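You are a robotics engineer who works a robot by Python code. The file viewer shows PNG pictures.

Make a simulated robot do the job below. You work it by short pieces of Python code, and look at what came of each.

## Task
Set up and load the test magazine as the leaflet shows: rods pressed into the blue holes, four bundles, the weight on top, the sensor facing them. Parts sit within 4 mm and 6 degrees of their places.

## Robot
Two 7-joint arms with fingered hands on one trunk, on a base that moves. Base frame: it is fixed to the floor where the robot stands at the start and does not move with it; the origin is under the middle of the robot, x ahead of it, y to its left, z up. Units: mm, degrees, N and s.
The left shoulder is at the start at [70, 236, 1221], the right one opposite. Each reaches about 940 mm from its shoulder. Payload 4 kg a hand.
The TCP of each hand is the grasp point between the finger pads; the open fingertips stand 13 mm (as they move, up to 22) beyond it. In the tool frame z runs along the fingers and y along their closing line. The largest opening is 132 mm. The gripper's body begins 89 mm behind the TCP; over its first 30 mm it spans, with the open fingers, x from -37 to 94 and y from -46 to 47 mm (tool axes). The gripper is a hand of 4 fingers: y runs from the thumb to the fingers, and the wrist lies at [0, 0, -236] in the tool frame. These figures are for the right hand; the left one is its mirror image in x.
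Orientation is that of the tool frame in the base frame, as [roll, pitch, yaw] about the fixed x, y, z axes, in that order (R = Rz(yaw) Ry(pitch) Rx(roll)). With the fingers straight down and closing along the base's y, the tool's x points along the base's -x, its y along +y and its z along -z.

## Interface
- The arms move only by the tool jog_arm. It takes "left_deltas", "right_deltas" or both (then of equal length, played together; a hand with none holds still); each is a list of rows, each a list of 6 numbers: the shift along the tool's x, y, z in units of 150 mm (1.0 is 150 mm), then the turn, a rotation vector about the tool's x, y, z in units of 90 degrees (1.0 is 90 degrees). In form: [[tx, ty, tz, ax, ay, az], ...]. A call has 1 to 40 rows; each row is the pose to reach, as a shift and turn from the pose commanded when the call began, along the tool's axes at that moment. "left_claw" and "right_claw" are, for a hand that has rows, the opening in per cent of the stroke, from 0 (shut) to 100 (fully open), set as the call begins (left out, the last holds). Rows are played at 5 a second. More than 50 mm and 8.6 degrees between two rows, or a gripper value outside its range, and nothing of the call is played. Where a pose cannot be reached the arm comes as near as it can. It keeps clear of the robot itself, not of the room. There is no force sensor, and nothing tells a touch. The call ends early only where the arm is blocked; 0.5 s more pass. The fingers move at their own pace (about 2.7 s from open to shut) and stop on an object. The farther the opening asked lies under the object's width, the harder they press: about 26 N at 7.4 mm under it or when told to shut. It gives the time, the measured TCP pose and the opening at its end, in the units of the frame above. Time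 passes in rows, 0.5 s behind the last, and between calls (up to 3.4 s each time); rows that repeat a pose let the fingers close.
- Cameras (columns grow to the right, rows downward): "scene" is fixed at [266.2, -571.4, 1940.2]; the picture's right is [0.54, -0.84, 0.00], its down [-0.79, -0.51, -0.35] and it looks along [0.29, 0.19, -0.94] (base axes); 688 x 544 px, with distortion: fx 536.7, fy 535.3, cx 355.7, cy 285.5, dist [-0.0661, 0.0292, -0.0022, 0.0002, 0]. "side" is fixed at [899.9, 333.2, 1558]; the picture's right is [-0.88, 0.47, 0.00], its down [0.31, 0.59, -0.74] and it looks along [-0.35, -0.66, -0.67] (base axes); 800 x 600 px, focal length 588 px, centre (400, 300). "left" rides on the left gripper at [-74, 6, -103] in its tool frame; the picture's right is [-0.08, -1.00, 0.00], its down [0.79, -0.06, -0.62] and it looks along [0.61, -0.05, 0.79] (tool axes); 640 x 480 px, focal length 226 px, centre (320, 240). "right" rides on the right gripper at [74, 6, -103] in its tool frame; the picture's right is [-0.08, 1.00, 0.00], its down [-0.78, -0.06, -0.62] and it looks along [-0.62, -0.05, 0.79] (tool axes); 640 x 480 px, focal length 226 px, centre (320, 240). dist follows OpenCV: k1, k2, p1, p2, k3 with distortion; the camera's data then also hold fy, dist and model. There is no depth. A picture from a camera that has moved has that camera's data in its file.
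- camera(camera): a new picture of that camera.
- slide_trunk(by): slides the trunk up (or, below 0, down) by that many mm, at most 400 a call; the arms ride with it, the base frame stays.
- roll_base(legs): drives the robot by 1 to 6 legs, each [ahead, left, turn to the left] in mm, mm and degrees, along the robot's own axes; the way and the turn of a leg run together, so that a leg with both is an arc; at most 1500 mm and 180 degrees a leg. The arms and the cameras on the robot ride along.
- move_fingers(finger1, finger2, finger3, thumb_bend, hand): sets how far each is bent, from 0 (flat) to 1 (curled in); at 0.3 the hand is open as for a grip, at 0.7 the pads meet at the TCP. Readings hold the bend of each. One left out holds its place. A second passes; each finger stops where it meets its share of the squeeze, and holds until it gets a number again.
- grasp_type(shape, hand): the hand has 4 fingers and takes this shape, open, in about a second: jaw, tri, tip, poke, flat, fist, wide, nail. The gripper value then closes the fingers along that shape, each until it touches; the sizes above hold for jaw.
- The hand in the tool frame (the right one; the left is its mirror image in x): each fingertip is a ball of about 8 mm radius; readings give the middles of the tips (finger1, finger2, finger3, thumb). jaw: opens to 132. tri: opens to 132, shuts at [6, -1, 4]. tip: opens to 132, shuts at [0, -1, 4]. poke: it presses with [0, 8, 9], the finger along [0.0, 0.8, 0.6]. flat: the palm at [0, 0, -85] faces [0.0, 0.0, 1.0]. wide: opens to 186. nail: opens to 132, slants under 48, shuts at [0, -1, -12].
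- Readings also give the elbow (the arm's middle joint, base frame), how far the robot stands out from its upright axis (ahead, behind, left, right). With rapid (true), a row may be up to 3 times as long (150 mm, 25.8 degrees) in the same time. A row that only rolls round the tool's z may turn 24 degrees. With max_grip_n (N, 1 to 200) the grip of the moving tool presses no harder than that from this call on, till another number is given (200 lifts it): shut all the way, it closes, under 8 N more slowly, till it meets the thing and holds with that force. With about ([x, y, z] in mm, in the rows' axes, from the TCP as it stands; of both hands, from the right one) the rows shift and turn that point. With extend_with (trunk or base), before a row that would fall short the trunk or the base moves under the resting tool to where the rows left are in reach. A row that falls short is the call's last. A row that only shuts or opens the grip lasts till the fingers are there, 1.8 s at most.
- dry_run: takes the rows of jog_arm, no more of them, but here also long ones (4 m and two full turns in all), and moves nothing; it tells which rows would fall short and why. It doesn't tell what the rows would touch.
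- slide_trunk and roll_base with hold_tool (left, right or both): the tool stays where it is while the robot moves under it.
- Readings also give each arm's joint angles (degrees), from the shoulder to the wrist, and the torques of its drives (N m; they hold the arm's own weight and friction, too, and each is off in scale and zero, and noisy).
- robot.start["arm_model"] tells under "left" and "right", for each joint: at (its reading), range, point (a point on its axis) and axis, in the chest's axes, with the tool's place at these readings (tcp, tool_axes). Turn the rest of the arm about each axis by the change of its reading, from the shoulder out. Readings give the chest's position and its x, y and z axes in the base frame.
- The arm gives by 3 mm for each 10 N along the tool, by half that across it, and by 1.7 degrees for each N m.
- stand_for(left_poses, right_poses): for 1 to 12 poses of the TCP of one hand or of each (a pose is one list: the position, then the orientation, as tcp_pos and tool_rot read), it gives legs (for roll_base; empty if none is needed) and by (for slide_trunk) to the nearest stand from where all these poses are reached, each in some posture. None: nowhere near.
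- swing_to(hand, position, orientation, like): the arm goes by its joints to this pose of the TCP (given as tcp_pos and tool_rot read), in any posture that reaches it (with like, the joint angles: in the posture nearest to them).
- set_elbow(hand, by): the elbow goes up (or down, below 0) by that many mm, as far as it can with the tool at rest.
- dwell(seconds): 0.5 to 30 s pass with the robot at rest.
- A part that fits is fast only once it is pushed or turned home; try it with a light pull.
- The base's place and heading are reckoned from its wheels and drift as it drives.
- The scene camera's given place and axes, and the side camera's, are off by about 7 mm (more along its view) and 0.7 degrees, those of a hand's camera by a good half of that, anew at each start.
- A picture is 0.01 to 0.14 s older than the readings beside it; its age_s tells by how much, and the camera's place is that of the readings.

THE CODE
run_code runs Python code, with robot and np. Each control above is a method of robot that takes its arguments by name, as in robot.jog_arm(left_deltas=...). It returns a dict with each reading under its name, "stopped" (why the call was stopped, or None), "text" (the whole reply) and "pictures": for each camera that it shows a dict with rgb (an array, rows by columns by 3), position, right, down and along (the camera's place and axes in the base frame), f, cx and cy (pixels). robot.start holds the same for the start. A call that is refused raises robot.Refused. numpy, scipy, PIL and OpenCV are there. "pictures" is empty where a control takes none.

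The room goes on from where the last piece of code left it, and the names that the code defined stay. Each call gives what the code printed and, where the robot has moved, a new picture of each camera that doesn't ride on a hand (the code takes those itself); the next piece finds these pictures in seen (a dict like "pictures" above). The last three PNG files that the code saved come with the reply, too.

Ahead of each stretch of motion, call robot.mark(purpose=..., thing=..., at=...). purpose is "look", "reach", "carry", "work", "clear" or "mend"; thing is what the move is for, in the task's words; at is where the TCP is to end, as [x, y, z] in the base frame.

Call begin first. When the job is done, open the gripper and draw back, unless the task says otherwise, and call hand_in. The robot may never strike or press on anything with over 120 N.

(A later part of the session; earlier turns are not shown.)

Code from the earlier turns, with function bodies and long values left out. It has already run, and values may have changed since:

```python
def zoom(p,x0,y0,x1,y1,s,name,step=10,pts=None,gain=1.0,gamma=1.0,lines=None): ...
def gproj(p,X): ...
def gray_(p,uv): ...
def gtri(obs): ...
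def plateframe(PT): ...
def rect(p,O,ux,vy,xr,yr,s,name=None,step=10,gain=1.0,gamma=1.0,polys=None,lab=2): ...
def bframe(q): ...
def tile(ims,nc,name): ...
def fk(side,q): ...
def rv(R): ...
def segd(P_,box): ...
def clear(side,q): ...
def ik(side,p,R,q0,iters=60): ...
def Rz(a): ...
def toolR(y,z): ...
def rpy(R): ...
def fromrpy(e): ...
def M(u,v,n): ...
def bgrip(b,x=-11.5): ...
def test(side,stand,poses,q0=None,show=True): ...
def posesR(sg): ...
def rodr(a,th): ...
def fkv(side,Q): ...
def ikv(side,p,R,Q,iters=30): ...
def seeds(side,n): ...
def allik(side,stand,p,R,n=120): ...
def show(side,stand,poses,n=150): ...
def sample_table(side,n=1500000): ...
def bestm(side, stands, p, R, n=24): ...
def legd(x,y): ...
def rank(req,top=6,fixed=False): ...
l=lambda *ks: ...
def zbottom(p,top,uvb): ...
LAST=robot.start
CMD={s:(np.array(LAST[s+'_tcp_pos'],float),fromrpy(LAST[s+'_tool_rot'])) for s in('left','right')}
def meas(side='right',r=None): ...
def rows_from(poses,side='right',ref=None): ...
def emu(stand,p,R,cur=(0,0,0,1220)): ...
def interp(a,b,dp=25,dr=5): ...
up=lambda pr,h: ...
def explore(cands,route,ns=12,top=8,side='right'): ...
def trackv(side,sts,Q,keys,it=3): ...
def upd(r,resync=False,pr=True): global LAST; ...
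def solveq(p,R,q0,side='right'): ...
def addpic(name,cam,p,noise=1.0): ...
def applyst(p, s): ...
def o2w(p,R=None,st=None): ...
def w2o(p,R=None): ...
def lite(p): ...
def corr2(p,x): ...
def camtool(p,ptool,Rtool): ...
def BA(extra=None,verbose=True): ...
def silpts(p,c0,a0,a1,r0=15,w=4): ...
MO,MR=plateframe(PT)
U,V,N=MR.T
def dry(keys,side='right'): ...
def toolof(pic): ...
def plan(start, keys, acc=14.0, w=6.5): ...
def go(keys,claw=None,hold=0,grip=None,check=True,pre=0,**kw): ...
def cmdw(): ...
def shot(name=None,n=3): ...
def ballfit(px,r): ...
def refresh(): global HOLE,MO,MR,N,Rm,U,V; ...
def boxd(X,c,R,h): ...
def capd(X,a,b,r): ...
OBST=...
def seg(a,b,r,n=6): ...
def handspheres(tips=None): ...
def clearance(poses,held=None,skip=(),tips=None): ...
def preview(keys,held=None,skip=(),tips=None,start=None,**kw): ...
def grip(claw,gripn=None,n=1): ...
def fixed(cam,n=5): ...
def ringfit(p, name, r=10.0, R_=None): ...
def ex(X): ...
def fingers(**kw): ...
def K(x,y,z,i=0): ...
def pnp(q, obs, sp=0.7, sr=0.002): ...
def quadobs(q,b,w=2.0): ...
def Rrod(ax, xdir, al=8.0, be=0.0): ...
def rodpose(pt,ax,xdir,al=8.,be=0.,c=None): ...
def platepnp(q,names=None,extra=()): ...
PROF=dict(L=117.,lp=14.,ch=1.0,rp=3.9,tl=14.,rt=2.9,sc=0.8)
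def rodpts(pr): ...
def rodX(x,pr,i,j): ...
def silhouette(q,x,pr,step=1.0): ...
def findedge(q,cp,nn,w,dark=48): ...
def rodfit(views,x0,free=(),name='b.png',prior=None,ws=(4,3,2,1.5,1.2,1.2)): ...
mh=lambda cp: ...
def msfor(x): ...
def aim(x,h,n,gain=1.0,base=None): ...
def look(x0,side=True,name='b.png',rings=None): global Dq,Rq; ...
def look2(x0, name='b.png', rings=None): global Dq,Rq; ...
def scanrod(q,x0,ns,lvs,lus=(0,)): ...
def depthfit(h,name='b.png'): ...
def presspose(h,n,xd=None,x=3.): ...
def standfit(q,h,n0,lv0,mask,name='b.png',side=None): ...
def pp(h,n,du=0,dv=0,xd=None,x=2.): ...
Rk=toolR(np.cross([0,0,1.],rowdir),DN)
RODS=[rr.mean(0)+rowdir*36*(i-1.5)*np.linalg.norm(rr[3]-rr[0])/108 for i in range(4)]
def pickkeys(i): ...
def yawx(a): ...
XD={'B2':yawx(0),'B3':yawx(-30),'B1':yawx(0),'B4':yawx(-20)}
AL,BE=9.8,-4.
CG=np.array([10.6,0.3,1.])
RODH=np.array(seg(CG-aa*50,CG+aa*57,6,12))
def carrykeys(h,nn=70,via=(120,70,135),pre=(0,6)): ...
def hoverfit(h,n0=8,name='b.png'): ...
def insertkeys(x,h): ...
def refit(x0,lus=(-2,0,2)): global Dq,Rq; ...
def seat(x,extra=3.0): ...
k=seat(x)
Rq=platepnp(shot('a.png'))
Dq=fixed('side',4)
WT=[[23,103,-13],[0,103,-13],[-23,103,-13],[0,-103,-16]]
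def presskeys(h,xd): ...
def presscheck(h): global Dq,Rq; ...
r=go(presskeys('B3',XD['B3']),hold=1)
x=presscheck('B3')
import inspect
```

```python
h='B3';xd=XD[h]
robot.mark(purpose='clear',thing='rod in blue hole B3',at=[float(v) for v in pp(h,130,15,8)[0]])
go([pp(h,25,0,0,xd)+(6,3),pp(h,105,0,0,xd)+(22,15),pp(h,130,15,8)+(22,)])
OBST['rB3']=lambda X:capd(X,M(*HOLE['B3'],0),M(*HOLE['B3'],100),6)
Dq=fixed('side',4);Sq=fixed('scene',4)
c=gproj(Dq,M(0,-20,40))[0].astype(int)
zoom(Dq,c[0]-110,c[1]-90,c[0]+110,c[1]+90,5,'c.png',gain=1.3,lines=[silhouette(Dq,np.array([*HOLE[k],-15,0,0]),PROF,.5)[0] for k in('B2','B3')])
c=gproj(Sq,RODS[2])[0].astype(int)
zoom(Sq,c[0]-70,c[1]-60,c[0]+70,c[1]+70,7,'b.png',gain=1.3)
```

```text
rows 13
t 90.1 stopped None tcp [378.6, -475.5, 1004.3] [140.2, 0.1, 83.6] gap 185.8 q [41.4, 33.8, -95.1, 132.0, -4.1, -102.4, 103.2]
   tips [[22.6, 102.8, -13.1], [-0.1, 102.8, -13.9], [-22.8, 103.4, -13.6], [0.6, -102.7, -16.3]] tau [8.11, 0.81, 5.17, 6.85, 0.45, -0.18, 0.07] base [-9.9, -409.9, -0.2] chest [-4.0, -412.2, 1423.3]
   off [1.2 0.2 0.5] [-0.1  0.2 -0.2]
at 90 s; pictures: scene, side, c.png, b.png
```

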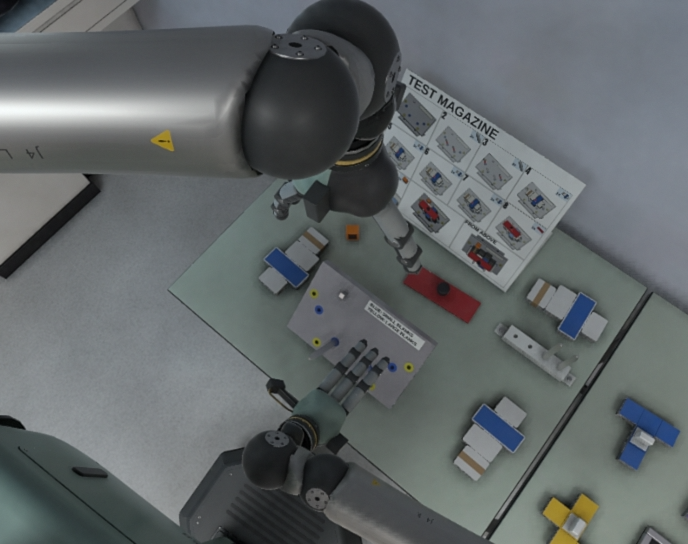

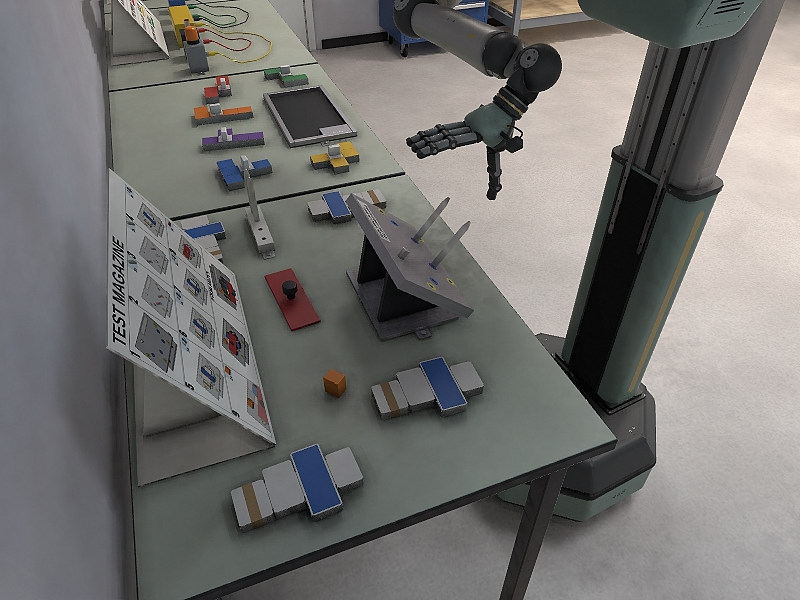

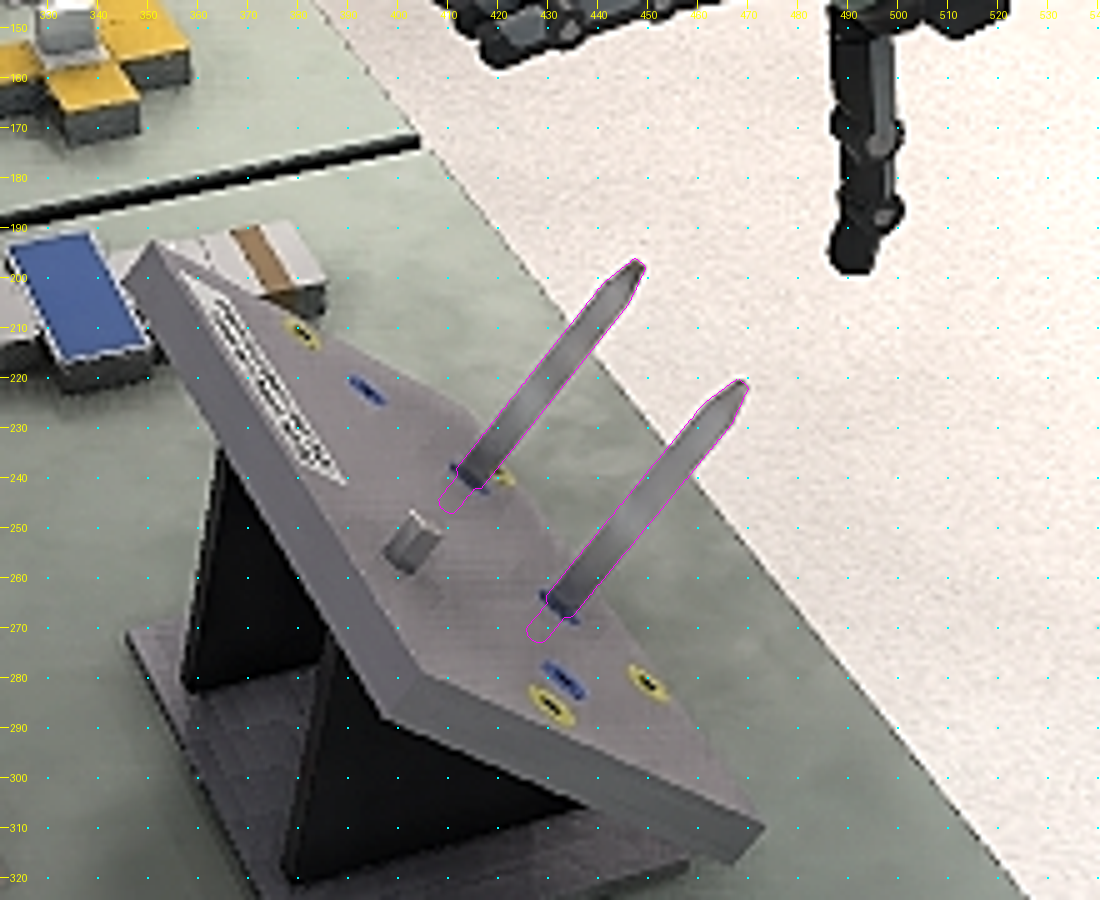

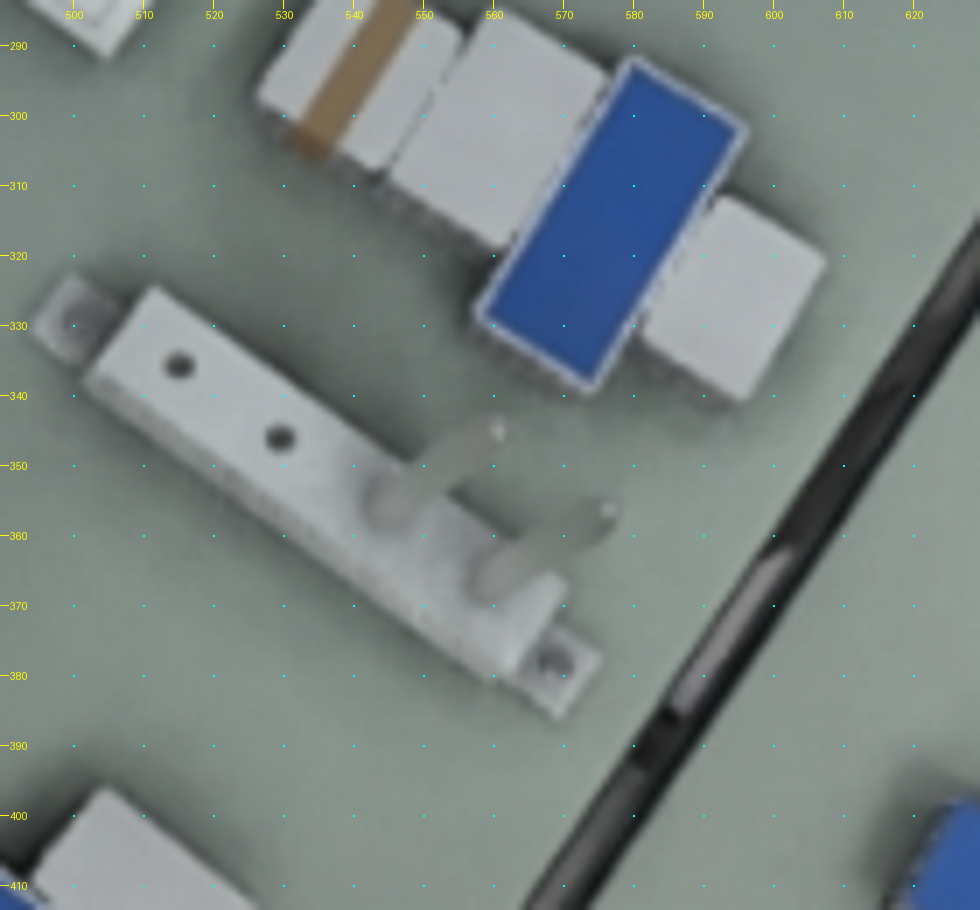

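```python
print(Rk,RODH if 'RODH' in globals() else None)
print(LAST['right_bend'])
for k in ['TIPS','TC','TIPC','tipsC','TW']:
    if k in globals(): print(k,globals()[k])
TP_open=[[22.6,3,3],[0,20,7],[-22.8,103.4,-13.6],[0,-22,6]]
TP_cage=[[22.6,3,3],[0,6,4],[-22.8,103.4,-13.6],[0,-7,4]]
TP_wide=LAST['right_fingertips']
AL,BE,CG=9.,-2.,np.array([10.6,-0.3,1])
ks=pickkeys(2);preview(ks,None,('rack2',),TP_open)
pk=ks[-1][:2]
AL,BE,CG=9.8,-4.,np.array([10.6,0.3,1])
import copy
_cm=CMD['right']
def ck(h,p0,R0_,nn=70,via=(120,70,135),pre=(0,6)):
    u,v=HOLE[h];f=lambda a,b,n:rodpose(M(a,b,n),-N,XD[h],AL,BE)
    return [(p0+[0,0,14],R0_,7,3),(p0+[-8,10,95],R0_,22,45),f(*via)+(36,80),f(u+pre[0],v+pre[1],nn+28)+(30,20),f(u,v,nn)+(10,)]
for yaw in (-30,-15,0,15,30):
    XD['B1']=yawx(yaw)
    ks=ck('B1',*pk,via=(110,80,135),pre=(4,22))
    print(yaw);preview(ks+[rodpose(M(*HOLE['B1'],52),-N,XD['B1'],AL,BE)+(5,)],RODH,('rack2','rack'),TP_cage,start=pk)
    preview(presskeys('B1',XD['B1']),None,(),TP_wide,start=rodpose(M(*HOLE['B1'],52),-N,XD['B1'],AL,BE))
    print(solveq(*w2o(*ks[-1][:2])) if False else '')
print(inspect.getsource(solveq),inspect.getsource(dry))
```

```text
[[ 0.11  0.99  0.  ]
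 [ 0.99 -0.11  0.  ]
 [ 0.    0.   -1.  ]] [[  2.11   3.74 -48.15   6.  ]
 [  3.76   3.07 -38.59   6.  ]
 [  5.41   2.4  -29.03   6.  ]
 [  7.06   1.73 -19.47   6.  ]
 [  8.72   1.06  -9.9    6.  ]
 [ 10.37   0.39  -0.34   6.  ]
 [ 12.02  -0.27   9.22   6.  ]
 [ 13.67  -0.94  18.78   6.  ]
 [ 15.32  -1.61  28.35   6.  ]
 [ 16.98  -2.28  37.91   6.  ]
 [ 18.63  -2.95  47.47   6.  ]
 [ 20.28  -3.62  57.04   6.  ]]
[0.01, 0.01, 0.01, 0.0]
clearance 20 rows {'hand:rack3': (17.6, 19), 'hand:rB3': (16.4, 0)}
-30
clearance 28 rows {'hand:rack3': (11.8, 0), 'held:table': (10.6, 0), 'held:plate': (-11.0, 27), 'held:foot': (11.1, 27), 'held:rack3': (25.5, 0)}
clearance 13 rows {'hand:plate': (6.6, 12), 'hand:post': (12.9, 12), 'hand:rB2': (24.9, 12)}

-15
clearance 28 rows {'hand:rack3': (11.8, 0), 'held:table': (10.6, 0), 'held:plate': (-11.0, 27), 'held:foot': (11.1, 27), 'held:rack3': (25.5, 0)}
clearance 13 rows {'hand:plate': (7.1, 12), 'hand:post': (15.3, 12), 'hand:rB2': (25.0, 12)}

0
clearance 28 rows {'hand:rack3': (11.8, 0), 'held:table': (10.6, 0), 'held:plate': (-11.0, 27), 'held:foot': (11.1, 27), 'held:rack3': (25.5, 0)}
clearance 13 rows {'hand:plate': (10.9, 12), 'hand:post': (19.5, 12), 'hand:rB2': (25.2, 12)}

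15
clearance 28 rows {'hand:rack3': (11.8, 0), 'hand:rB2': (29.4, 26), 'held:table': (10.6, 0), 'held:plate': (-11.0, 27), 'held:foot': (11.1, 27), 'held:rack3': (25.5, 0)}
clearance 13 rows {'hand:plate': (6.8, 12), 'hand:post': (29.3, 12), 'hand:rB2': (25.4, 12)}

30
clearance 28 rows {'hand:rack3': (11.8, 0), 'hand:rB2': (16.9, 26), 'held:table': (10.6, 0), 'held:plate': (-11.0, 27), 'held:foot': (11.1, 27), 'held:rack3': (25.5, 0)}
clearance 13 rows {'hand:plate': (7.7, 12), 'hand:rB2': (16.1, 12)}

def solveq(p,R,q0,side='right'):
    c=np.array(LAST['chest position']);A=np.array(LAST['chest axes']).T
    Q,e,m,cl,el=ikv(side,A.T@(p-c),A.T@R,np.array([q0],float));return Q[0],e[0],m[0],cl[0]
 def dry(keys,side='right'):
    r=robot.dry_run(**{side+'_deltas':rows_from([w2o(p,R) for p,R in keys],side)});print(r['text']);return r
at 90 s; pictures: none, as the robot has not moved
```

```python
XD['B1']=yawx(0)
AL,BE,CG=9.,-2.,np.array([10.6,-0.3,1])
ks=pickkeys(2)
AL,BE,CG=9.8,-4.,np.array([10.6,0.3,1])
robot.mark(purpose='reach',thing='third rod in the rack',at=[float(v) for v in ks[-1][0]])
fingers(finger1=0.75,finger2=0.63,thumb_bend=0.63)
go(ks)
Rq=shot('a.png')
Dq=fixed('side',2);c=gproj(Dq,RODS[2]-[0,0,50])[0].astype(int)
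zoom(Dq,c[0]-45,c[1]-45,c[0]+45,c[1]+45,10,'c.png',gain=1.4)
p,R=Rq['tool'];print('rod in tool',(RODS[2]-[0,0,56]-p)@R)
zoom(Rq,200,100,440,340,4,'b.png',gain=1.3,lines=[gproj(Rq,np.array([RODS[2]+[0,s*6,-14],RODS[2]+[0,s*6,-100]])) for s in(-1,1)]+[gproj(Rq,np.array([RODS[2]+[s*6,0,-14],RODS[2]+[s*6,0,-100]])) for s in(-1,1)])
```

```text
t 91.4 stopped None tcp [378.6, -475.4, 1004.2] [140.2, 0.0, 83.6] gap 97.1 q [41.4, 33.8, -95.1, 132.0, -4.1, -102.4, 103.2]
   tips [[23.3, 54.6, 10.5], [-0.4, 55.3, 9.9], [-22.8, 103.4, -13.6], [-0.4, -53.6, 11.1]] tau [8.07, 1.51, 5.85, 6.99, 0.49, -0.11, 0.04] base [-9.9, -409.9, -0.2] chest [-4.0, -412.3, 1423.3]
   bend [0.41, 0.41, 0.01, 0.31]
rows 20
t 96.5 stopped None tcp [681.6, -764.8, 891.1] [178.1, 8.9, 83.5] gap 17.1 q [43.8, 6.9, -3.3, 39.8, 13.0, -81.9, -8.9]
   tips [[23.1, 0.1, -0.4], [0.1, 20.3, 5.1], [-22.8, 103.4, -13.6], [0.2, -21.6, 3.9]] tau [15.17, 2.09, -0.63, 9.02, 0.29, -0.04, 0.04] base [-9.9, -409.9, -0.2] chest [-3.1, -413.7, 1424.0]
   off [ 1.3  0.7 -1. ] [0.1 0.1 0.1]
tool-cmd (tool axes) [-0.48  0.9   1.89] [ 0.09  0.19 -0.17]
rod in tool [ 8.91 -1.19 -0.51]
at 97 s; pictures: scene, side, a.png, c.png, b.png
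```

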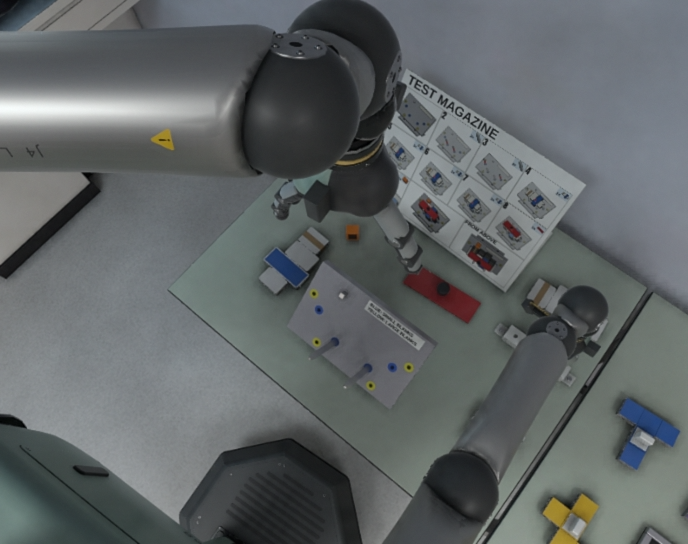

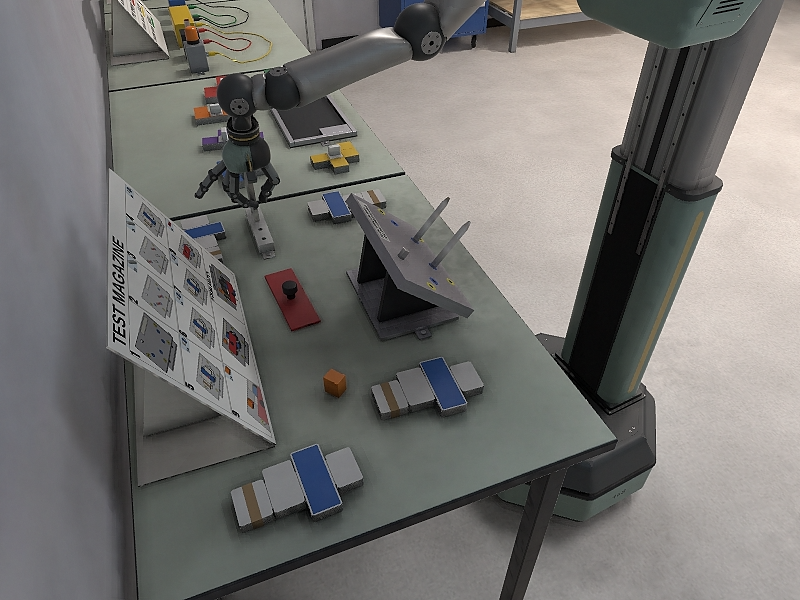

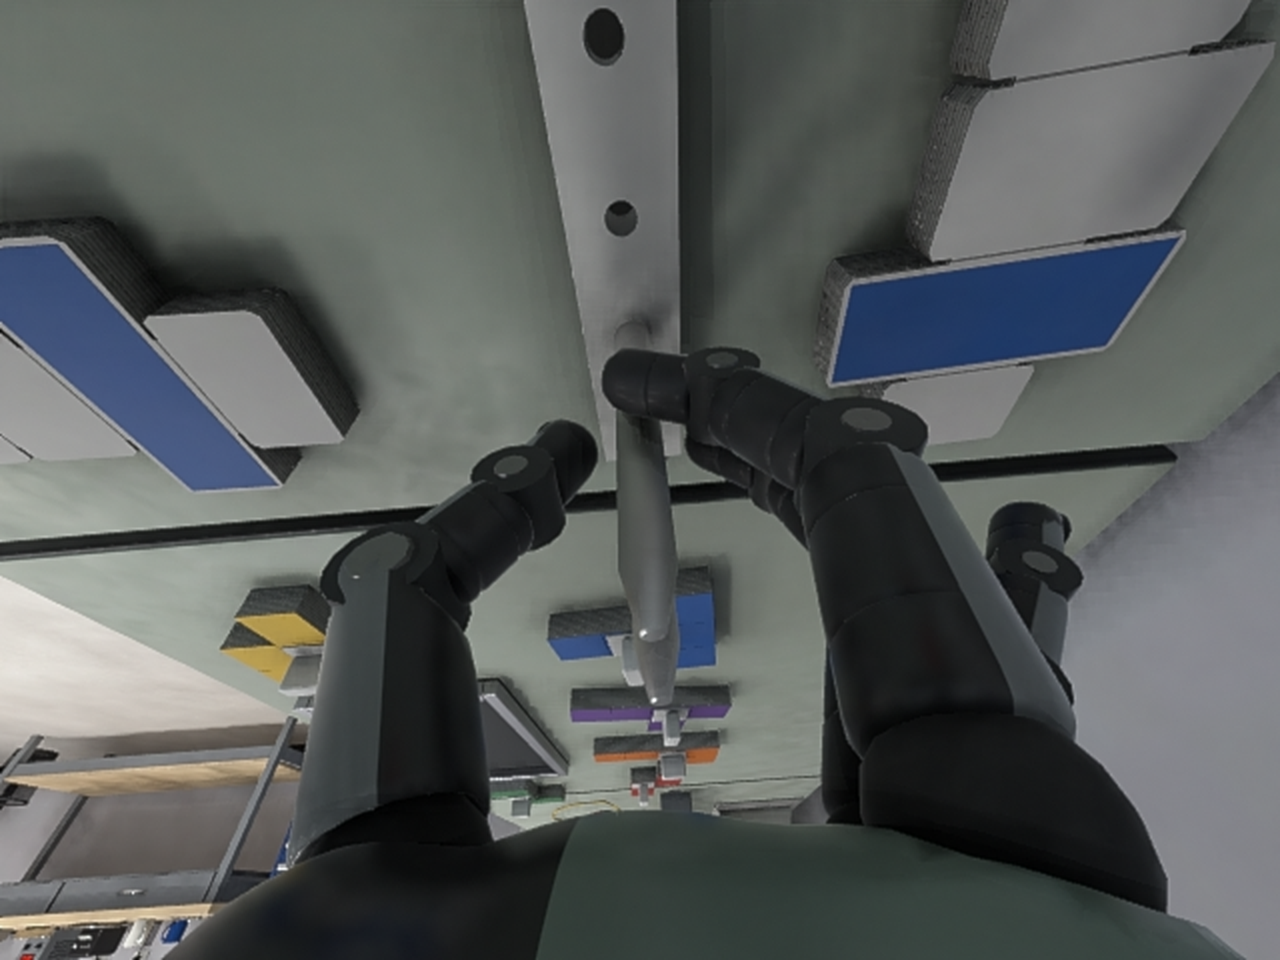

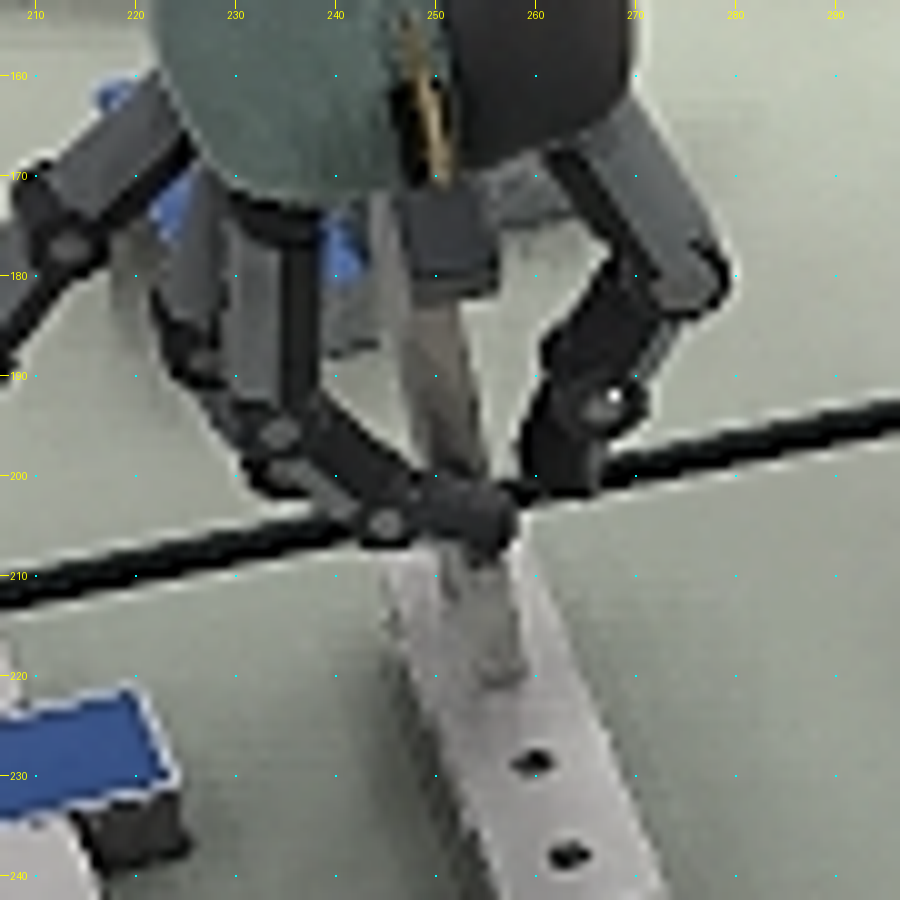

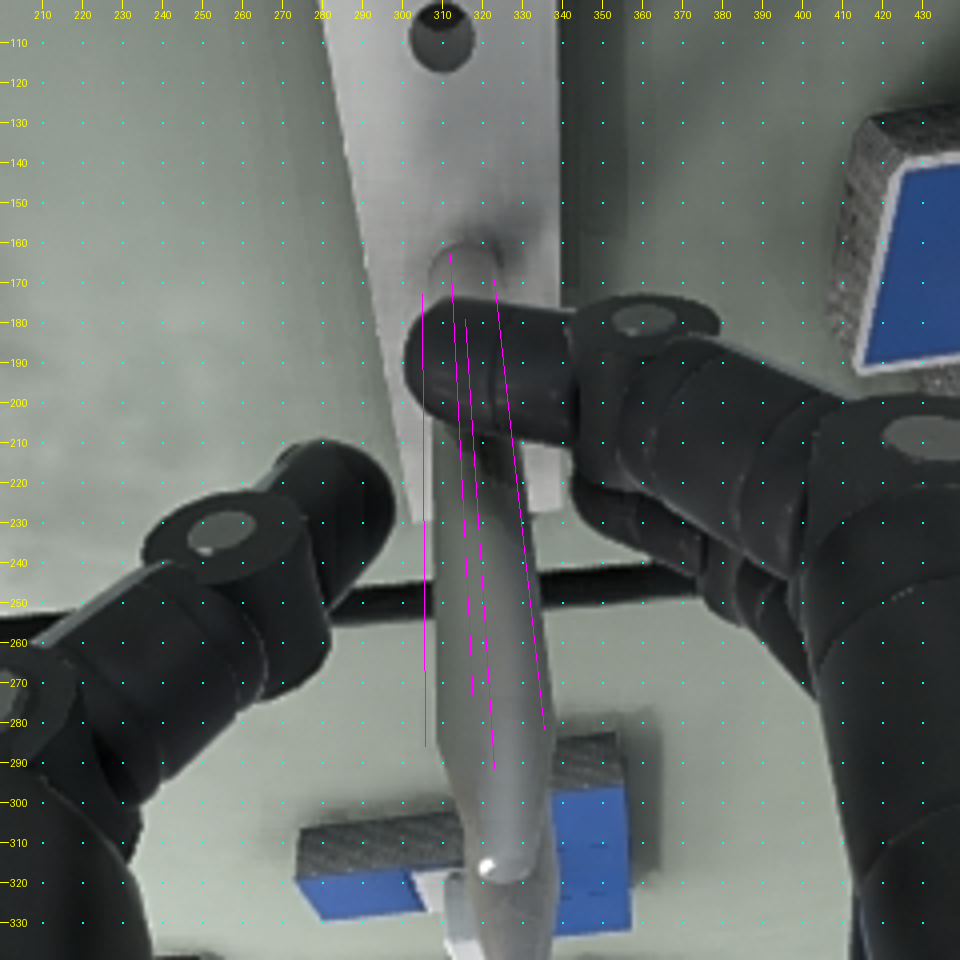

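```python
fingers(finger2=0.722,thumb_bend=0.725)
Rq=shot('c.png')
del OBST['rack2']
h='B1'
robot.mark(purpose='carry',thing='third rod to side blue hole B1',at=[float(v) for v in rodpose(M(*HOLE[h],52),-N,XD[h],AL,BE)[0]])
p0,R0_=cmdw()
go([(p0-Rk[:,0]*1.5+[0,0,1],R0_,0.6),(p0-Rk[:,0]*1.5+[0,0,8],R0_,1.8)])
Rq=shot('a.png')
Dq=fixed('side',2);c=gproj(Dq,RODS[2]-[0,0,70])[0].astype(int)
zoom(Dq,c[0]-30,c[1]-30,c[0]+30,c[1]+30,14,'b.png',gain=1.4)
```

```text
t 97.8 stopped None tcp [680.3, -766.6, 890.1] [178.1, 8.9, 83.5] gap 9.0 q [43.8, 6.8, -3.3, 39.8, 13.0, -81.9, -8.8]
   tips [[22.7, -2.5, -0.8], [0.4, 4.7, 3.7], [-22.8, 103.4, -13.6], [0.2, -7.0, 2.3]] tau [16.05, 3.11, -0.76, 9.47, 0.23, 0.12, -0.02] base [-9.9, -409.9, -0.2] chest [-3.0, -413.8, 1423.9]
   bend [0.75, 0.71, 0.01, 0.71]
tool-cmd (tool axes) [-1.3   0.13  1.42] [ 0.1   0.02 -0.08]
rows 7
t 99.5 stopped None tcp [680.5, -766.2, 900.0] [178.1, 8.9, 83.5] gap 9.8 q [43.2, 7.1, -3.5, 42.3, 13.3, -83.8, -9.2]
   tips [[22.4, 0.9, -2.9], [-0.2, 4.3, 3.3], [-22.8, 103.4, -13.6], [-0.1, -7.4, 3.0]] tau [15.94, 2.78, -0.68, 8.92, 0.23, 0.06, -0.01] base [-9.9, -409.9, -0.2] chest [-3.0, -413.7, 1424.0]
   off [ 0.3  0.8 -0.1] [0.1 0.1 0.1]
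tool-cmd (tool axes) [0.38 0.07 0.58] [ 0.06  0.17 -0.19]
at 100 s; pictures: scene, side, c.png, a.png, b.png
```

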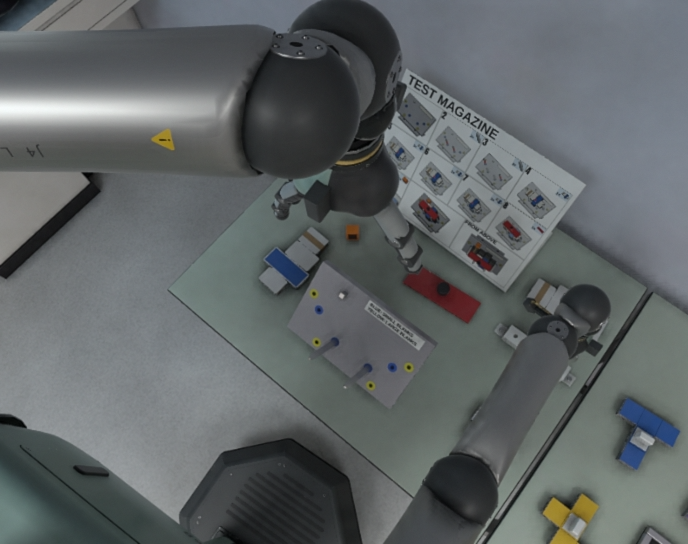

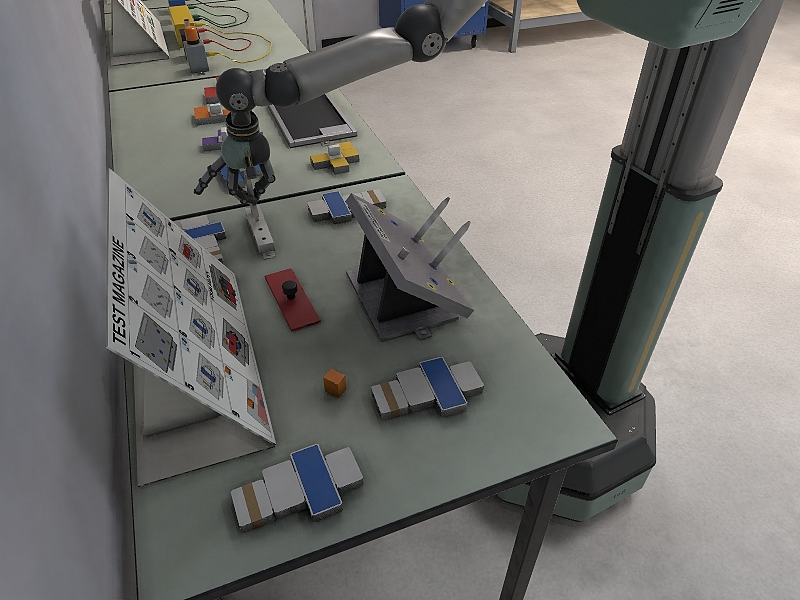

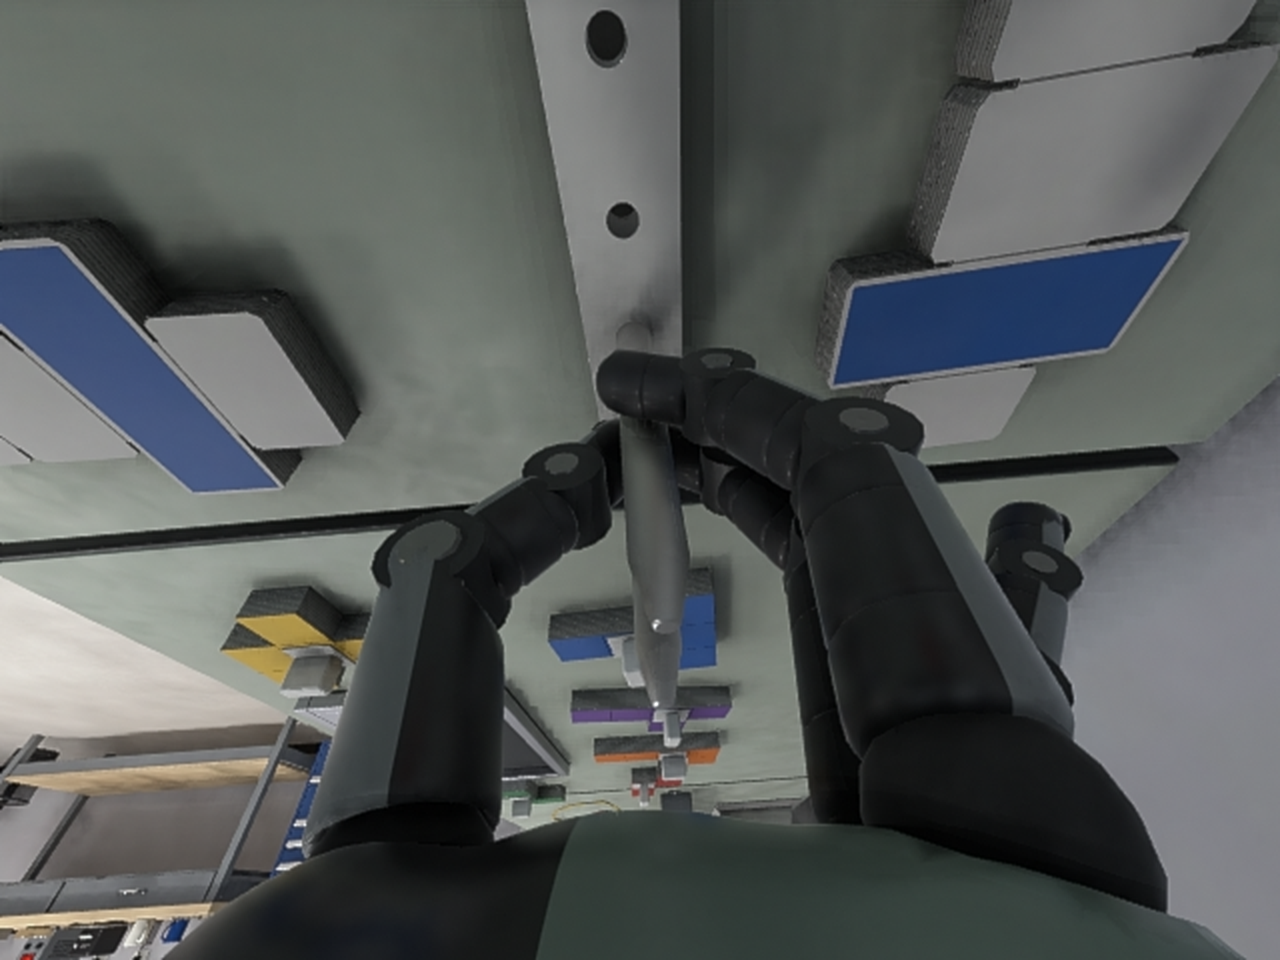

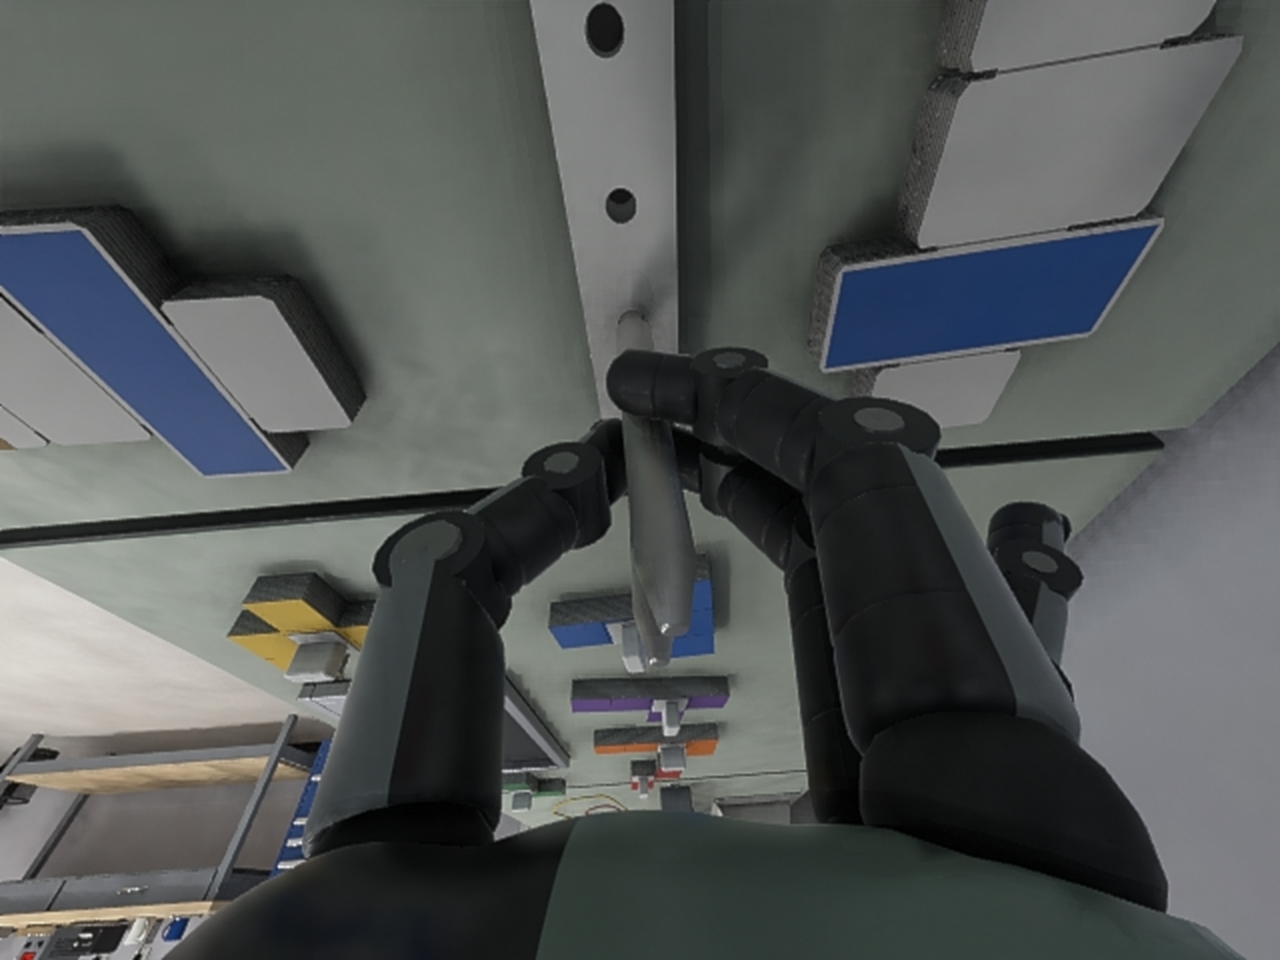

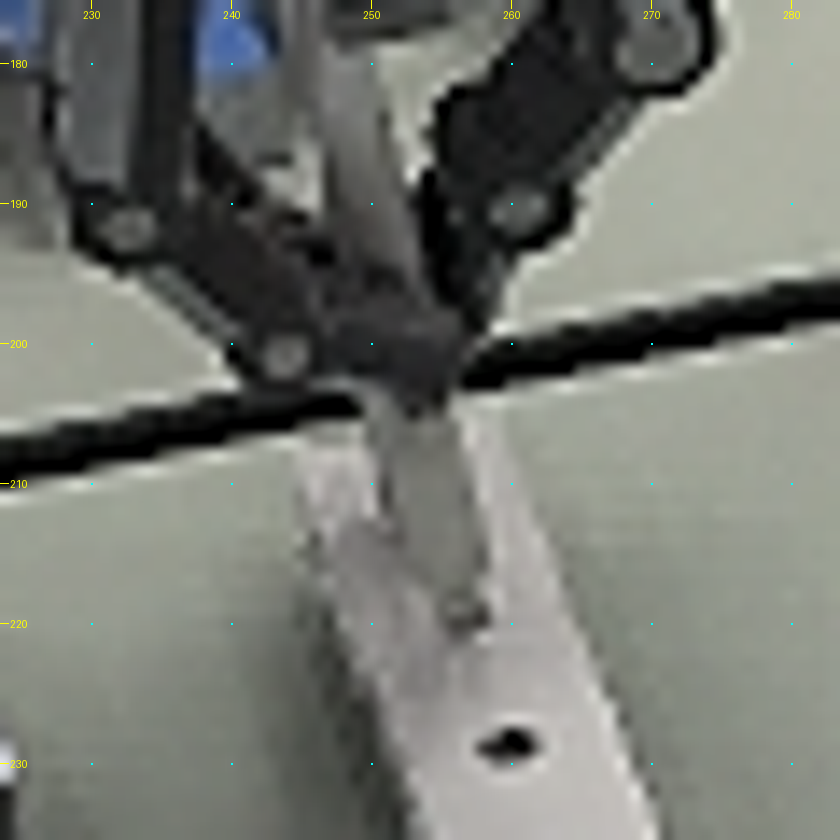

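```python
ks=carrykeys('B1',nn=70,via=(110,80,135),pre=(4,20))
preview(ks,RODH,('rack',),w=6)
go(ks,w=6)
Rq=platepnp(shot('a.png'));Dq=fixed('side',4)
x=hoverfit('B1');print(x,x[:2]-HOLE['B1'])
```

```text
clearance 25 rows {'hand:rack3': (9.9, 0), 'held:table': (18.4, 0), 'held:plate': (7.0, 24), 'held:foot': (24.9, 24), 'held:rack3': (24.1, 0)}
rows 25
t 105.5 stopped None tcp [449.0, -330.2, 977.3] [135.7, 7.4, 77.4] gap 9.4 q [42.9, 2.7, -93.5, 96.0, 1.5, -107.4, 95.9]
   tips [[22.5, -4.7, -2.4], [0.6, 2.6, 2.9], [-22.8, 103.4, -13.6], [-0.4, -10.8, 2.7]] tau [10.07, -6.15, 6.9, 6.08, 0.53, -0.13, 0.04] base [-9.9, -409.9, -0.2] chest [-3.9, -412.2, 1422.8]
   off [-1.  -0.1  0.8] [ 0.1  0.1 -0.1]
tool-cmd (tool axes) [-0.69 -0.77 -0.57] [ 0.16 -0.17 -0.12]
pnp [ 1.11 -0.63 -0.09  0.06  0.02  0.1 ] rms 0.02
pnp [ 1.12 -0.63 -0.1   0.05  0.02  0.11] rms 0.02
rings used 3
start [-91.62  -5.97   8.22  -0.21   0.15] [-91.62  -5.97   9.22  -0.21  -1.45]
pin end (u,v,n) [-94.83  -8.21   9.84] lean u,v deg [1.81 0.29] {} res 0.12 [195, 68]
[-94.83  -8.21   9.84   3.15   0.51] [-2.97 -1.92]
at 106 s; pictures: scene, side, a.png, b.png
```

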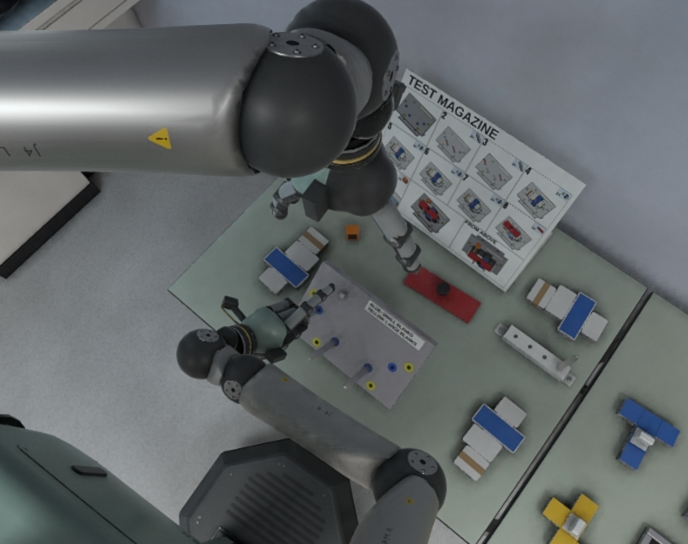

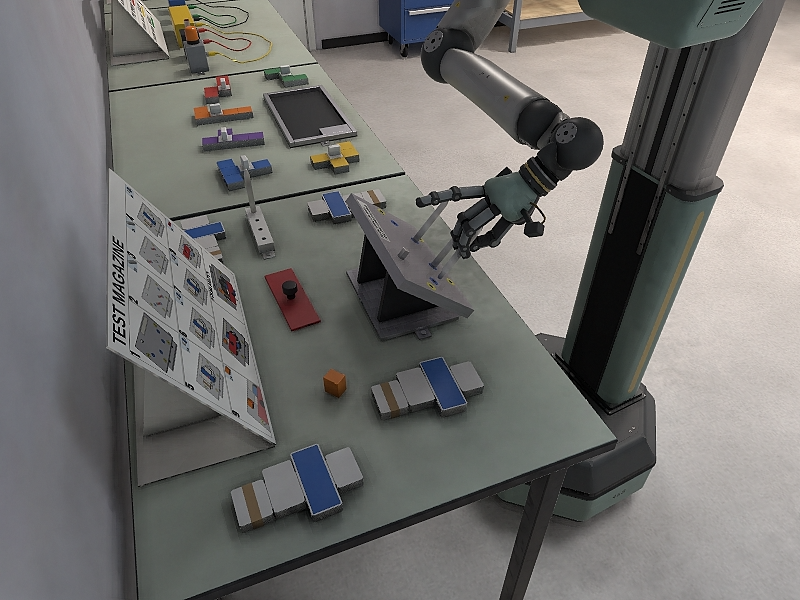

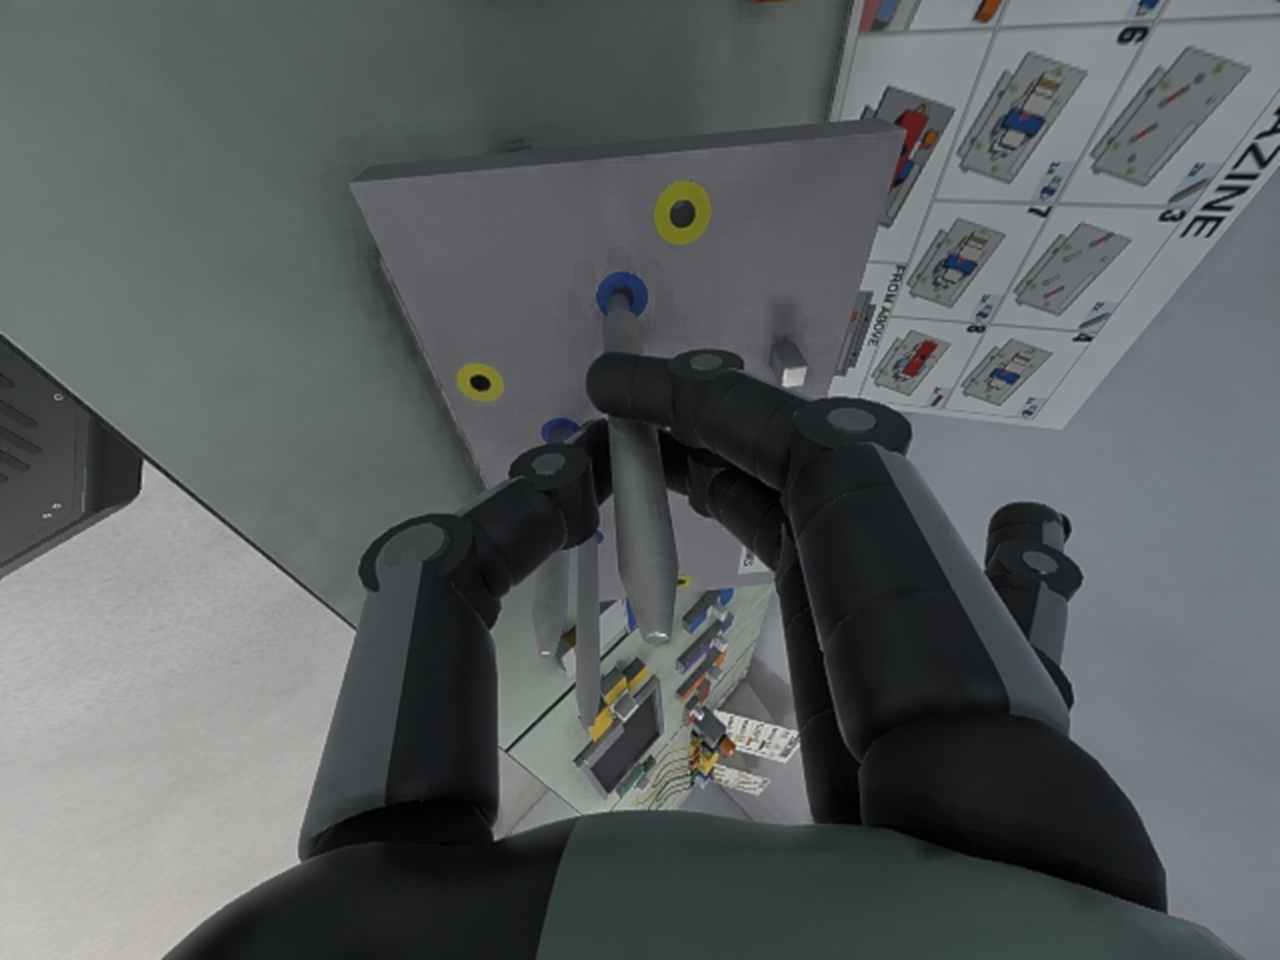

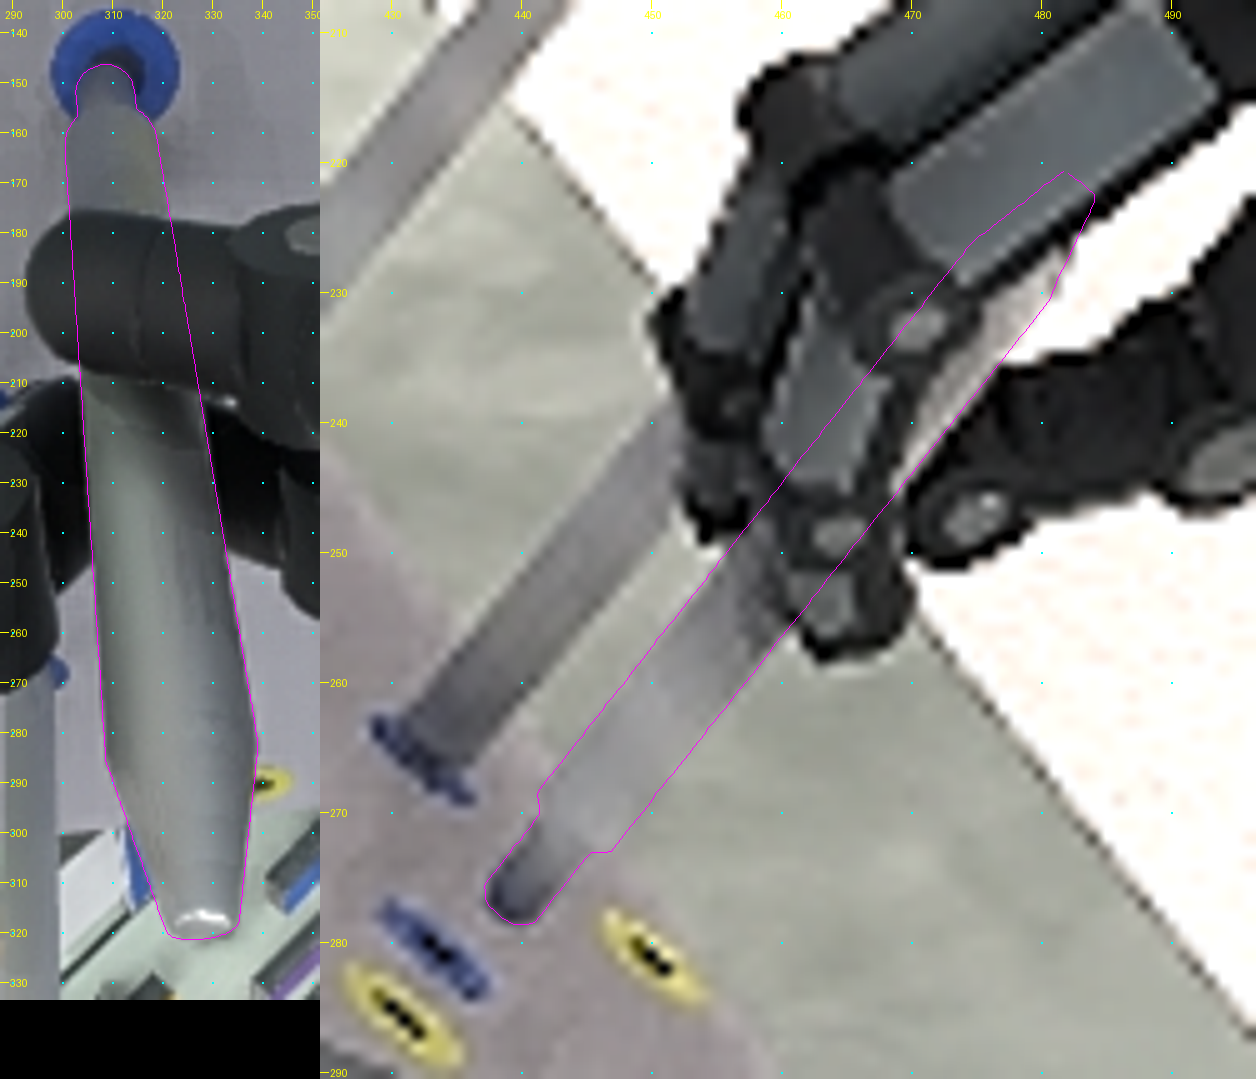

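```python
go([aim(x,h,2.6,0.65)+(4,)])
x=refit([*HOLE[h],2.6,0,0]);print(x,x[:2]-HOLE[h])
```

```text
rows 2
t 106.4 stopped None tcp [455.1, -332.1, 972.0] [135.2, 8.2, 76.5] gap 9.4 q [43.1, 2.2, -93.7, 94.3, 1.6, -107.2, 96.2]
   tips [[22.5, -4.7, -2.4], [0.6, 2.6, 2.9], [-22.8, 103.4, -13.6], [-0.4, -10.8, 2.7]] tau [9.74, -6.43, 7.03, 6.79, 0.56, -0.19, 0.1] base [-9.9, -409.9, -0.2] chest [-3.8, -412.2, 1422.8]
   off [-0.5  0.3 -0.2] [ 0.1 -0.2 -0.2]
tool-cmd (tool axes) [ 0.69 -0.61 -0.94] [-0.07  0.04  0.25]
pnp [ 1.06  0.19  0.94 -0.03  0.1  -0.  ] rms 0.01
pnp [ 1.06  0.19  0.95 -0.03  0.1  -0.  ] rms 0.01
rings used 3
pin end (u,v,n) [-91.76  -5.79   2.7 ] lean u,v deg [ 0.73 -0.18] {} res 0.14 [190, 62]
[-91.76  -5.79   2.7    1.28  -0.31] [0.09 0.5 ]
at 106 s; pictures: scene, side, a.png, b.png
```

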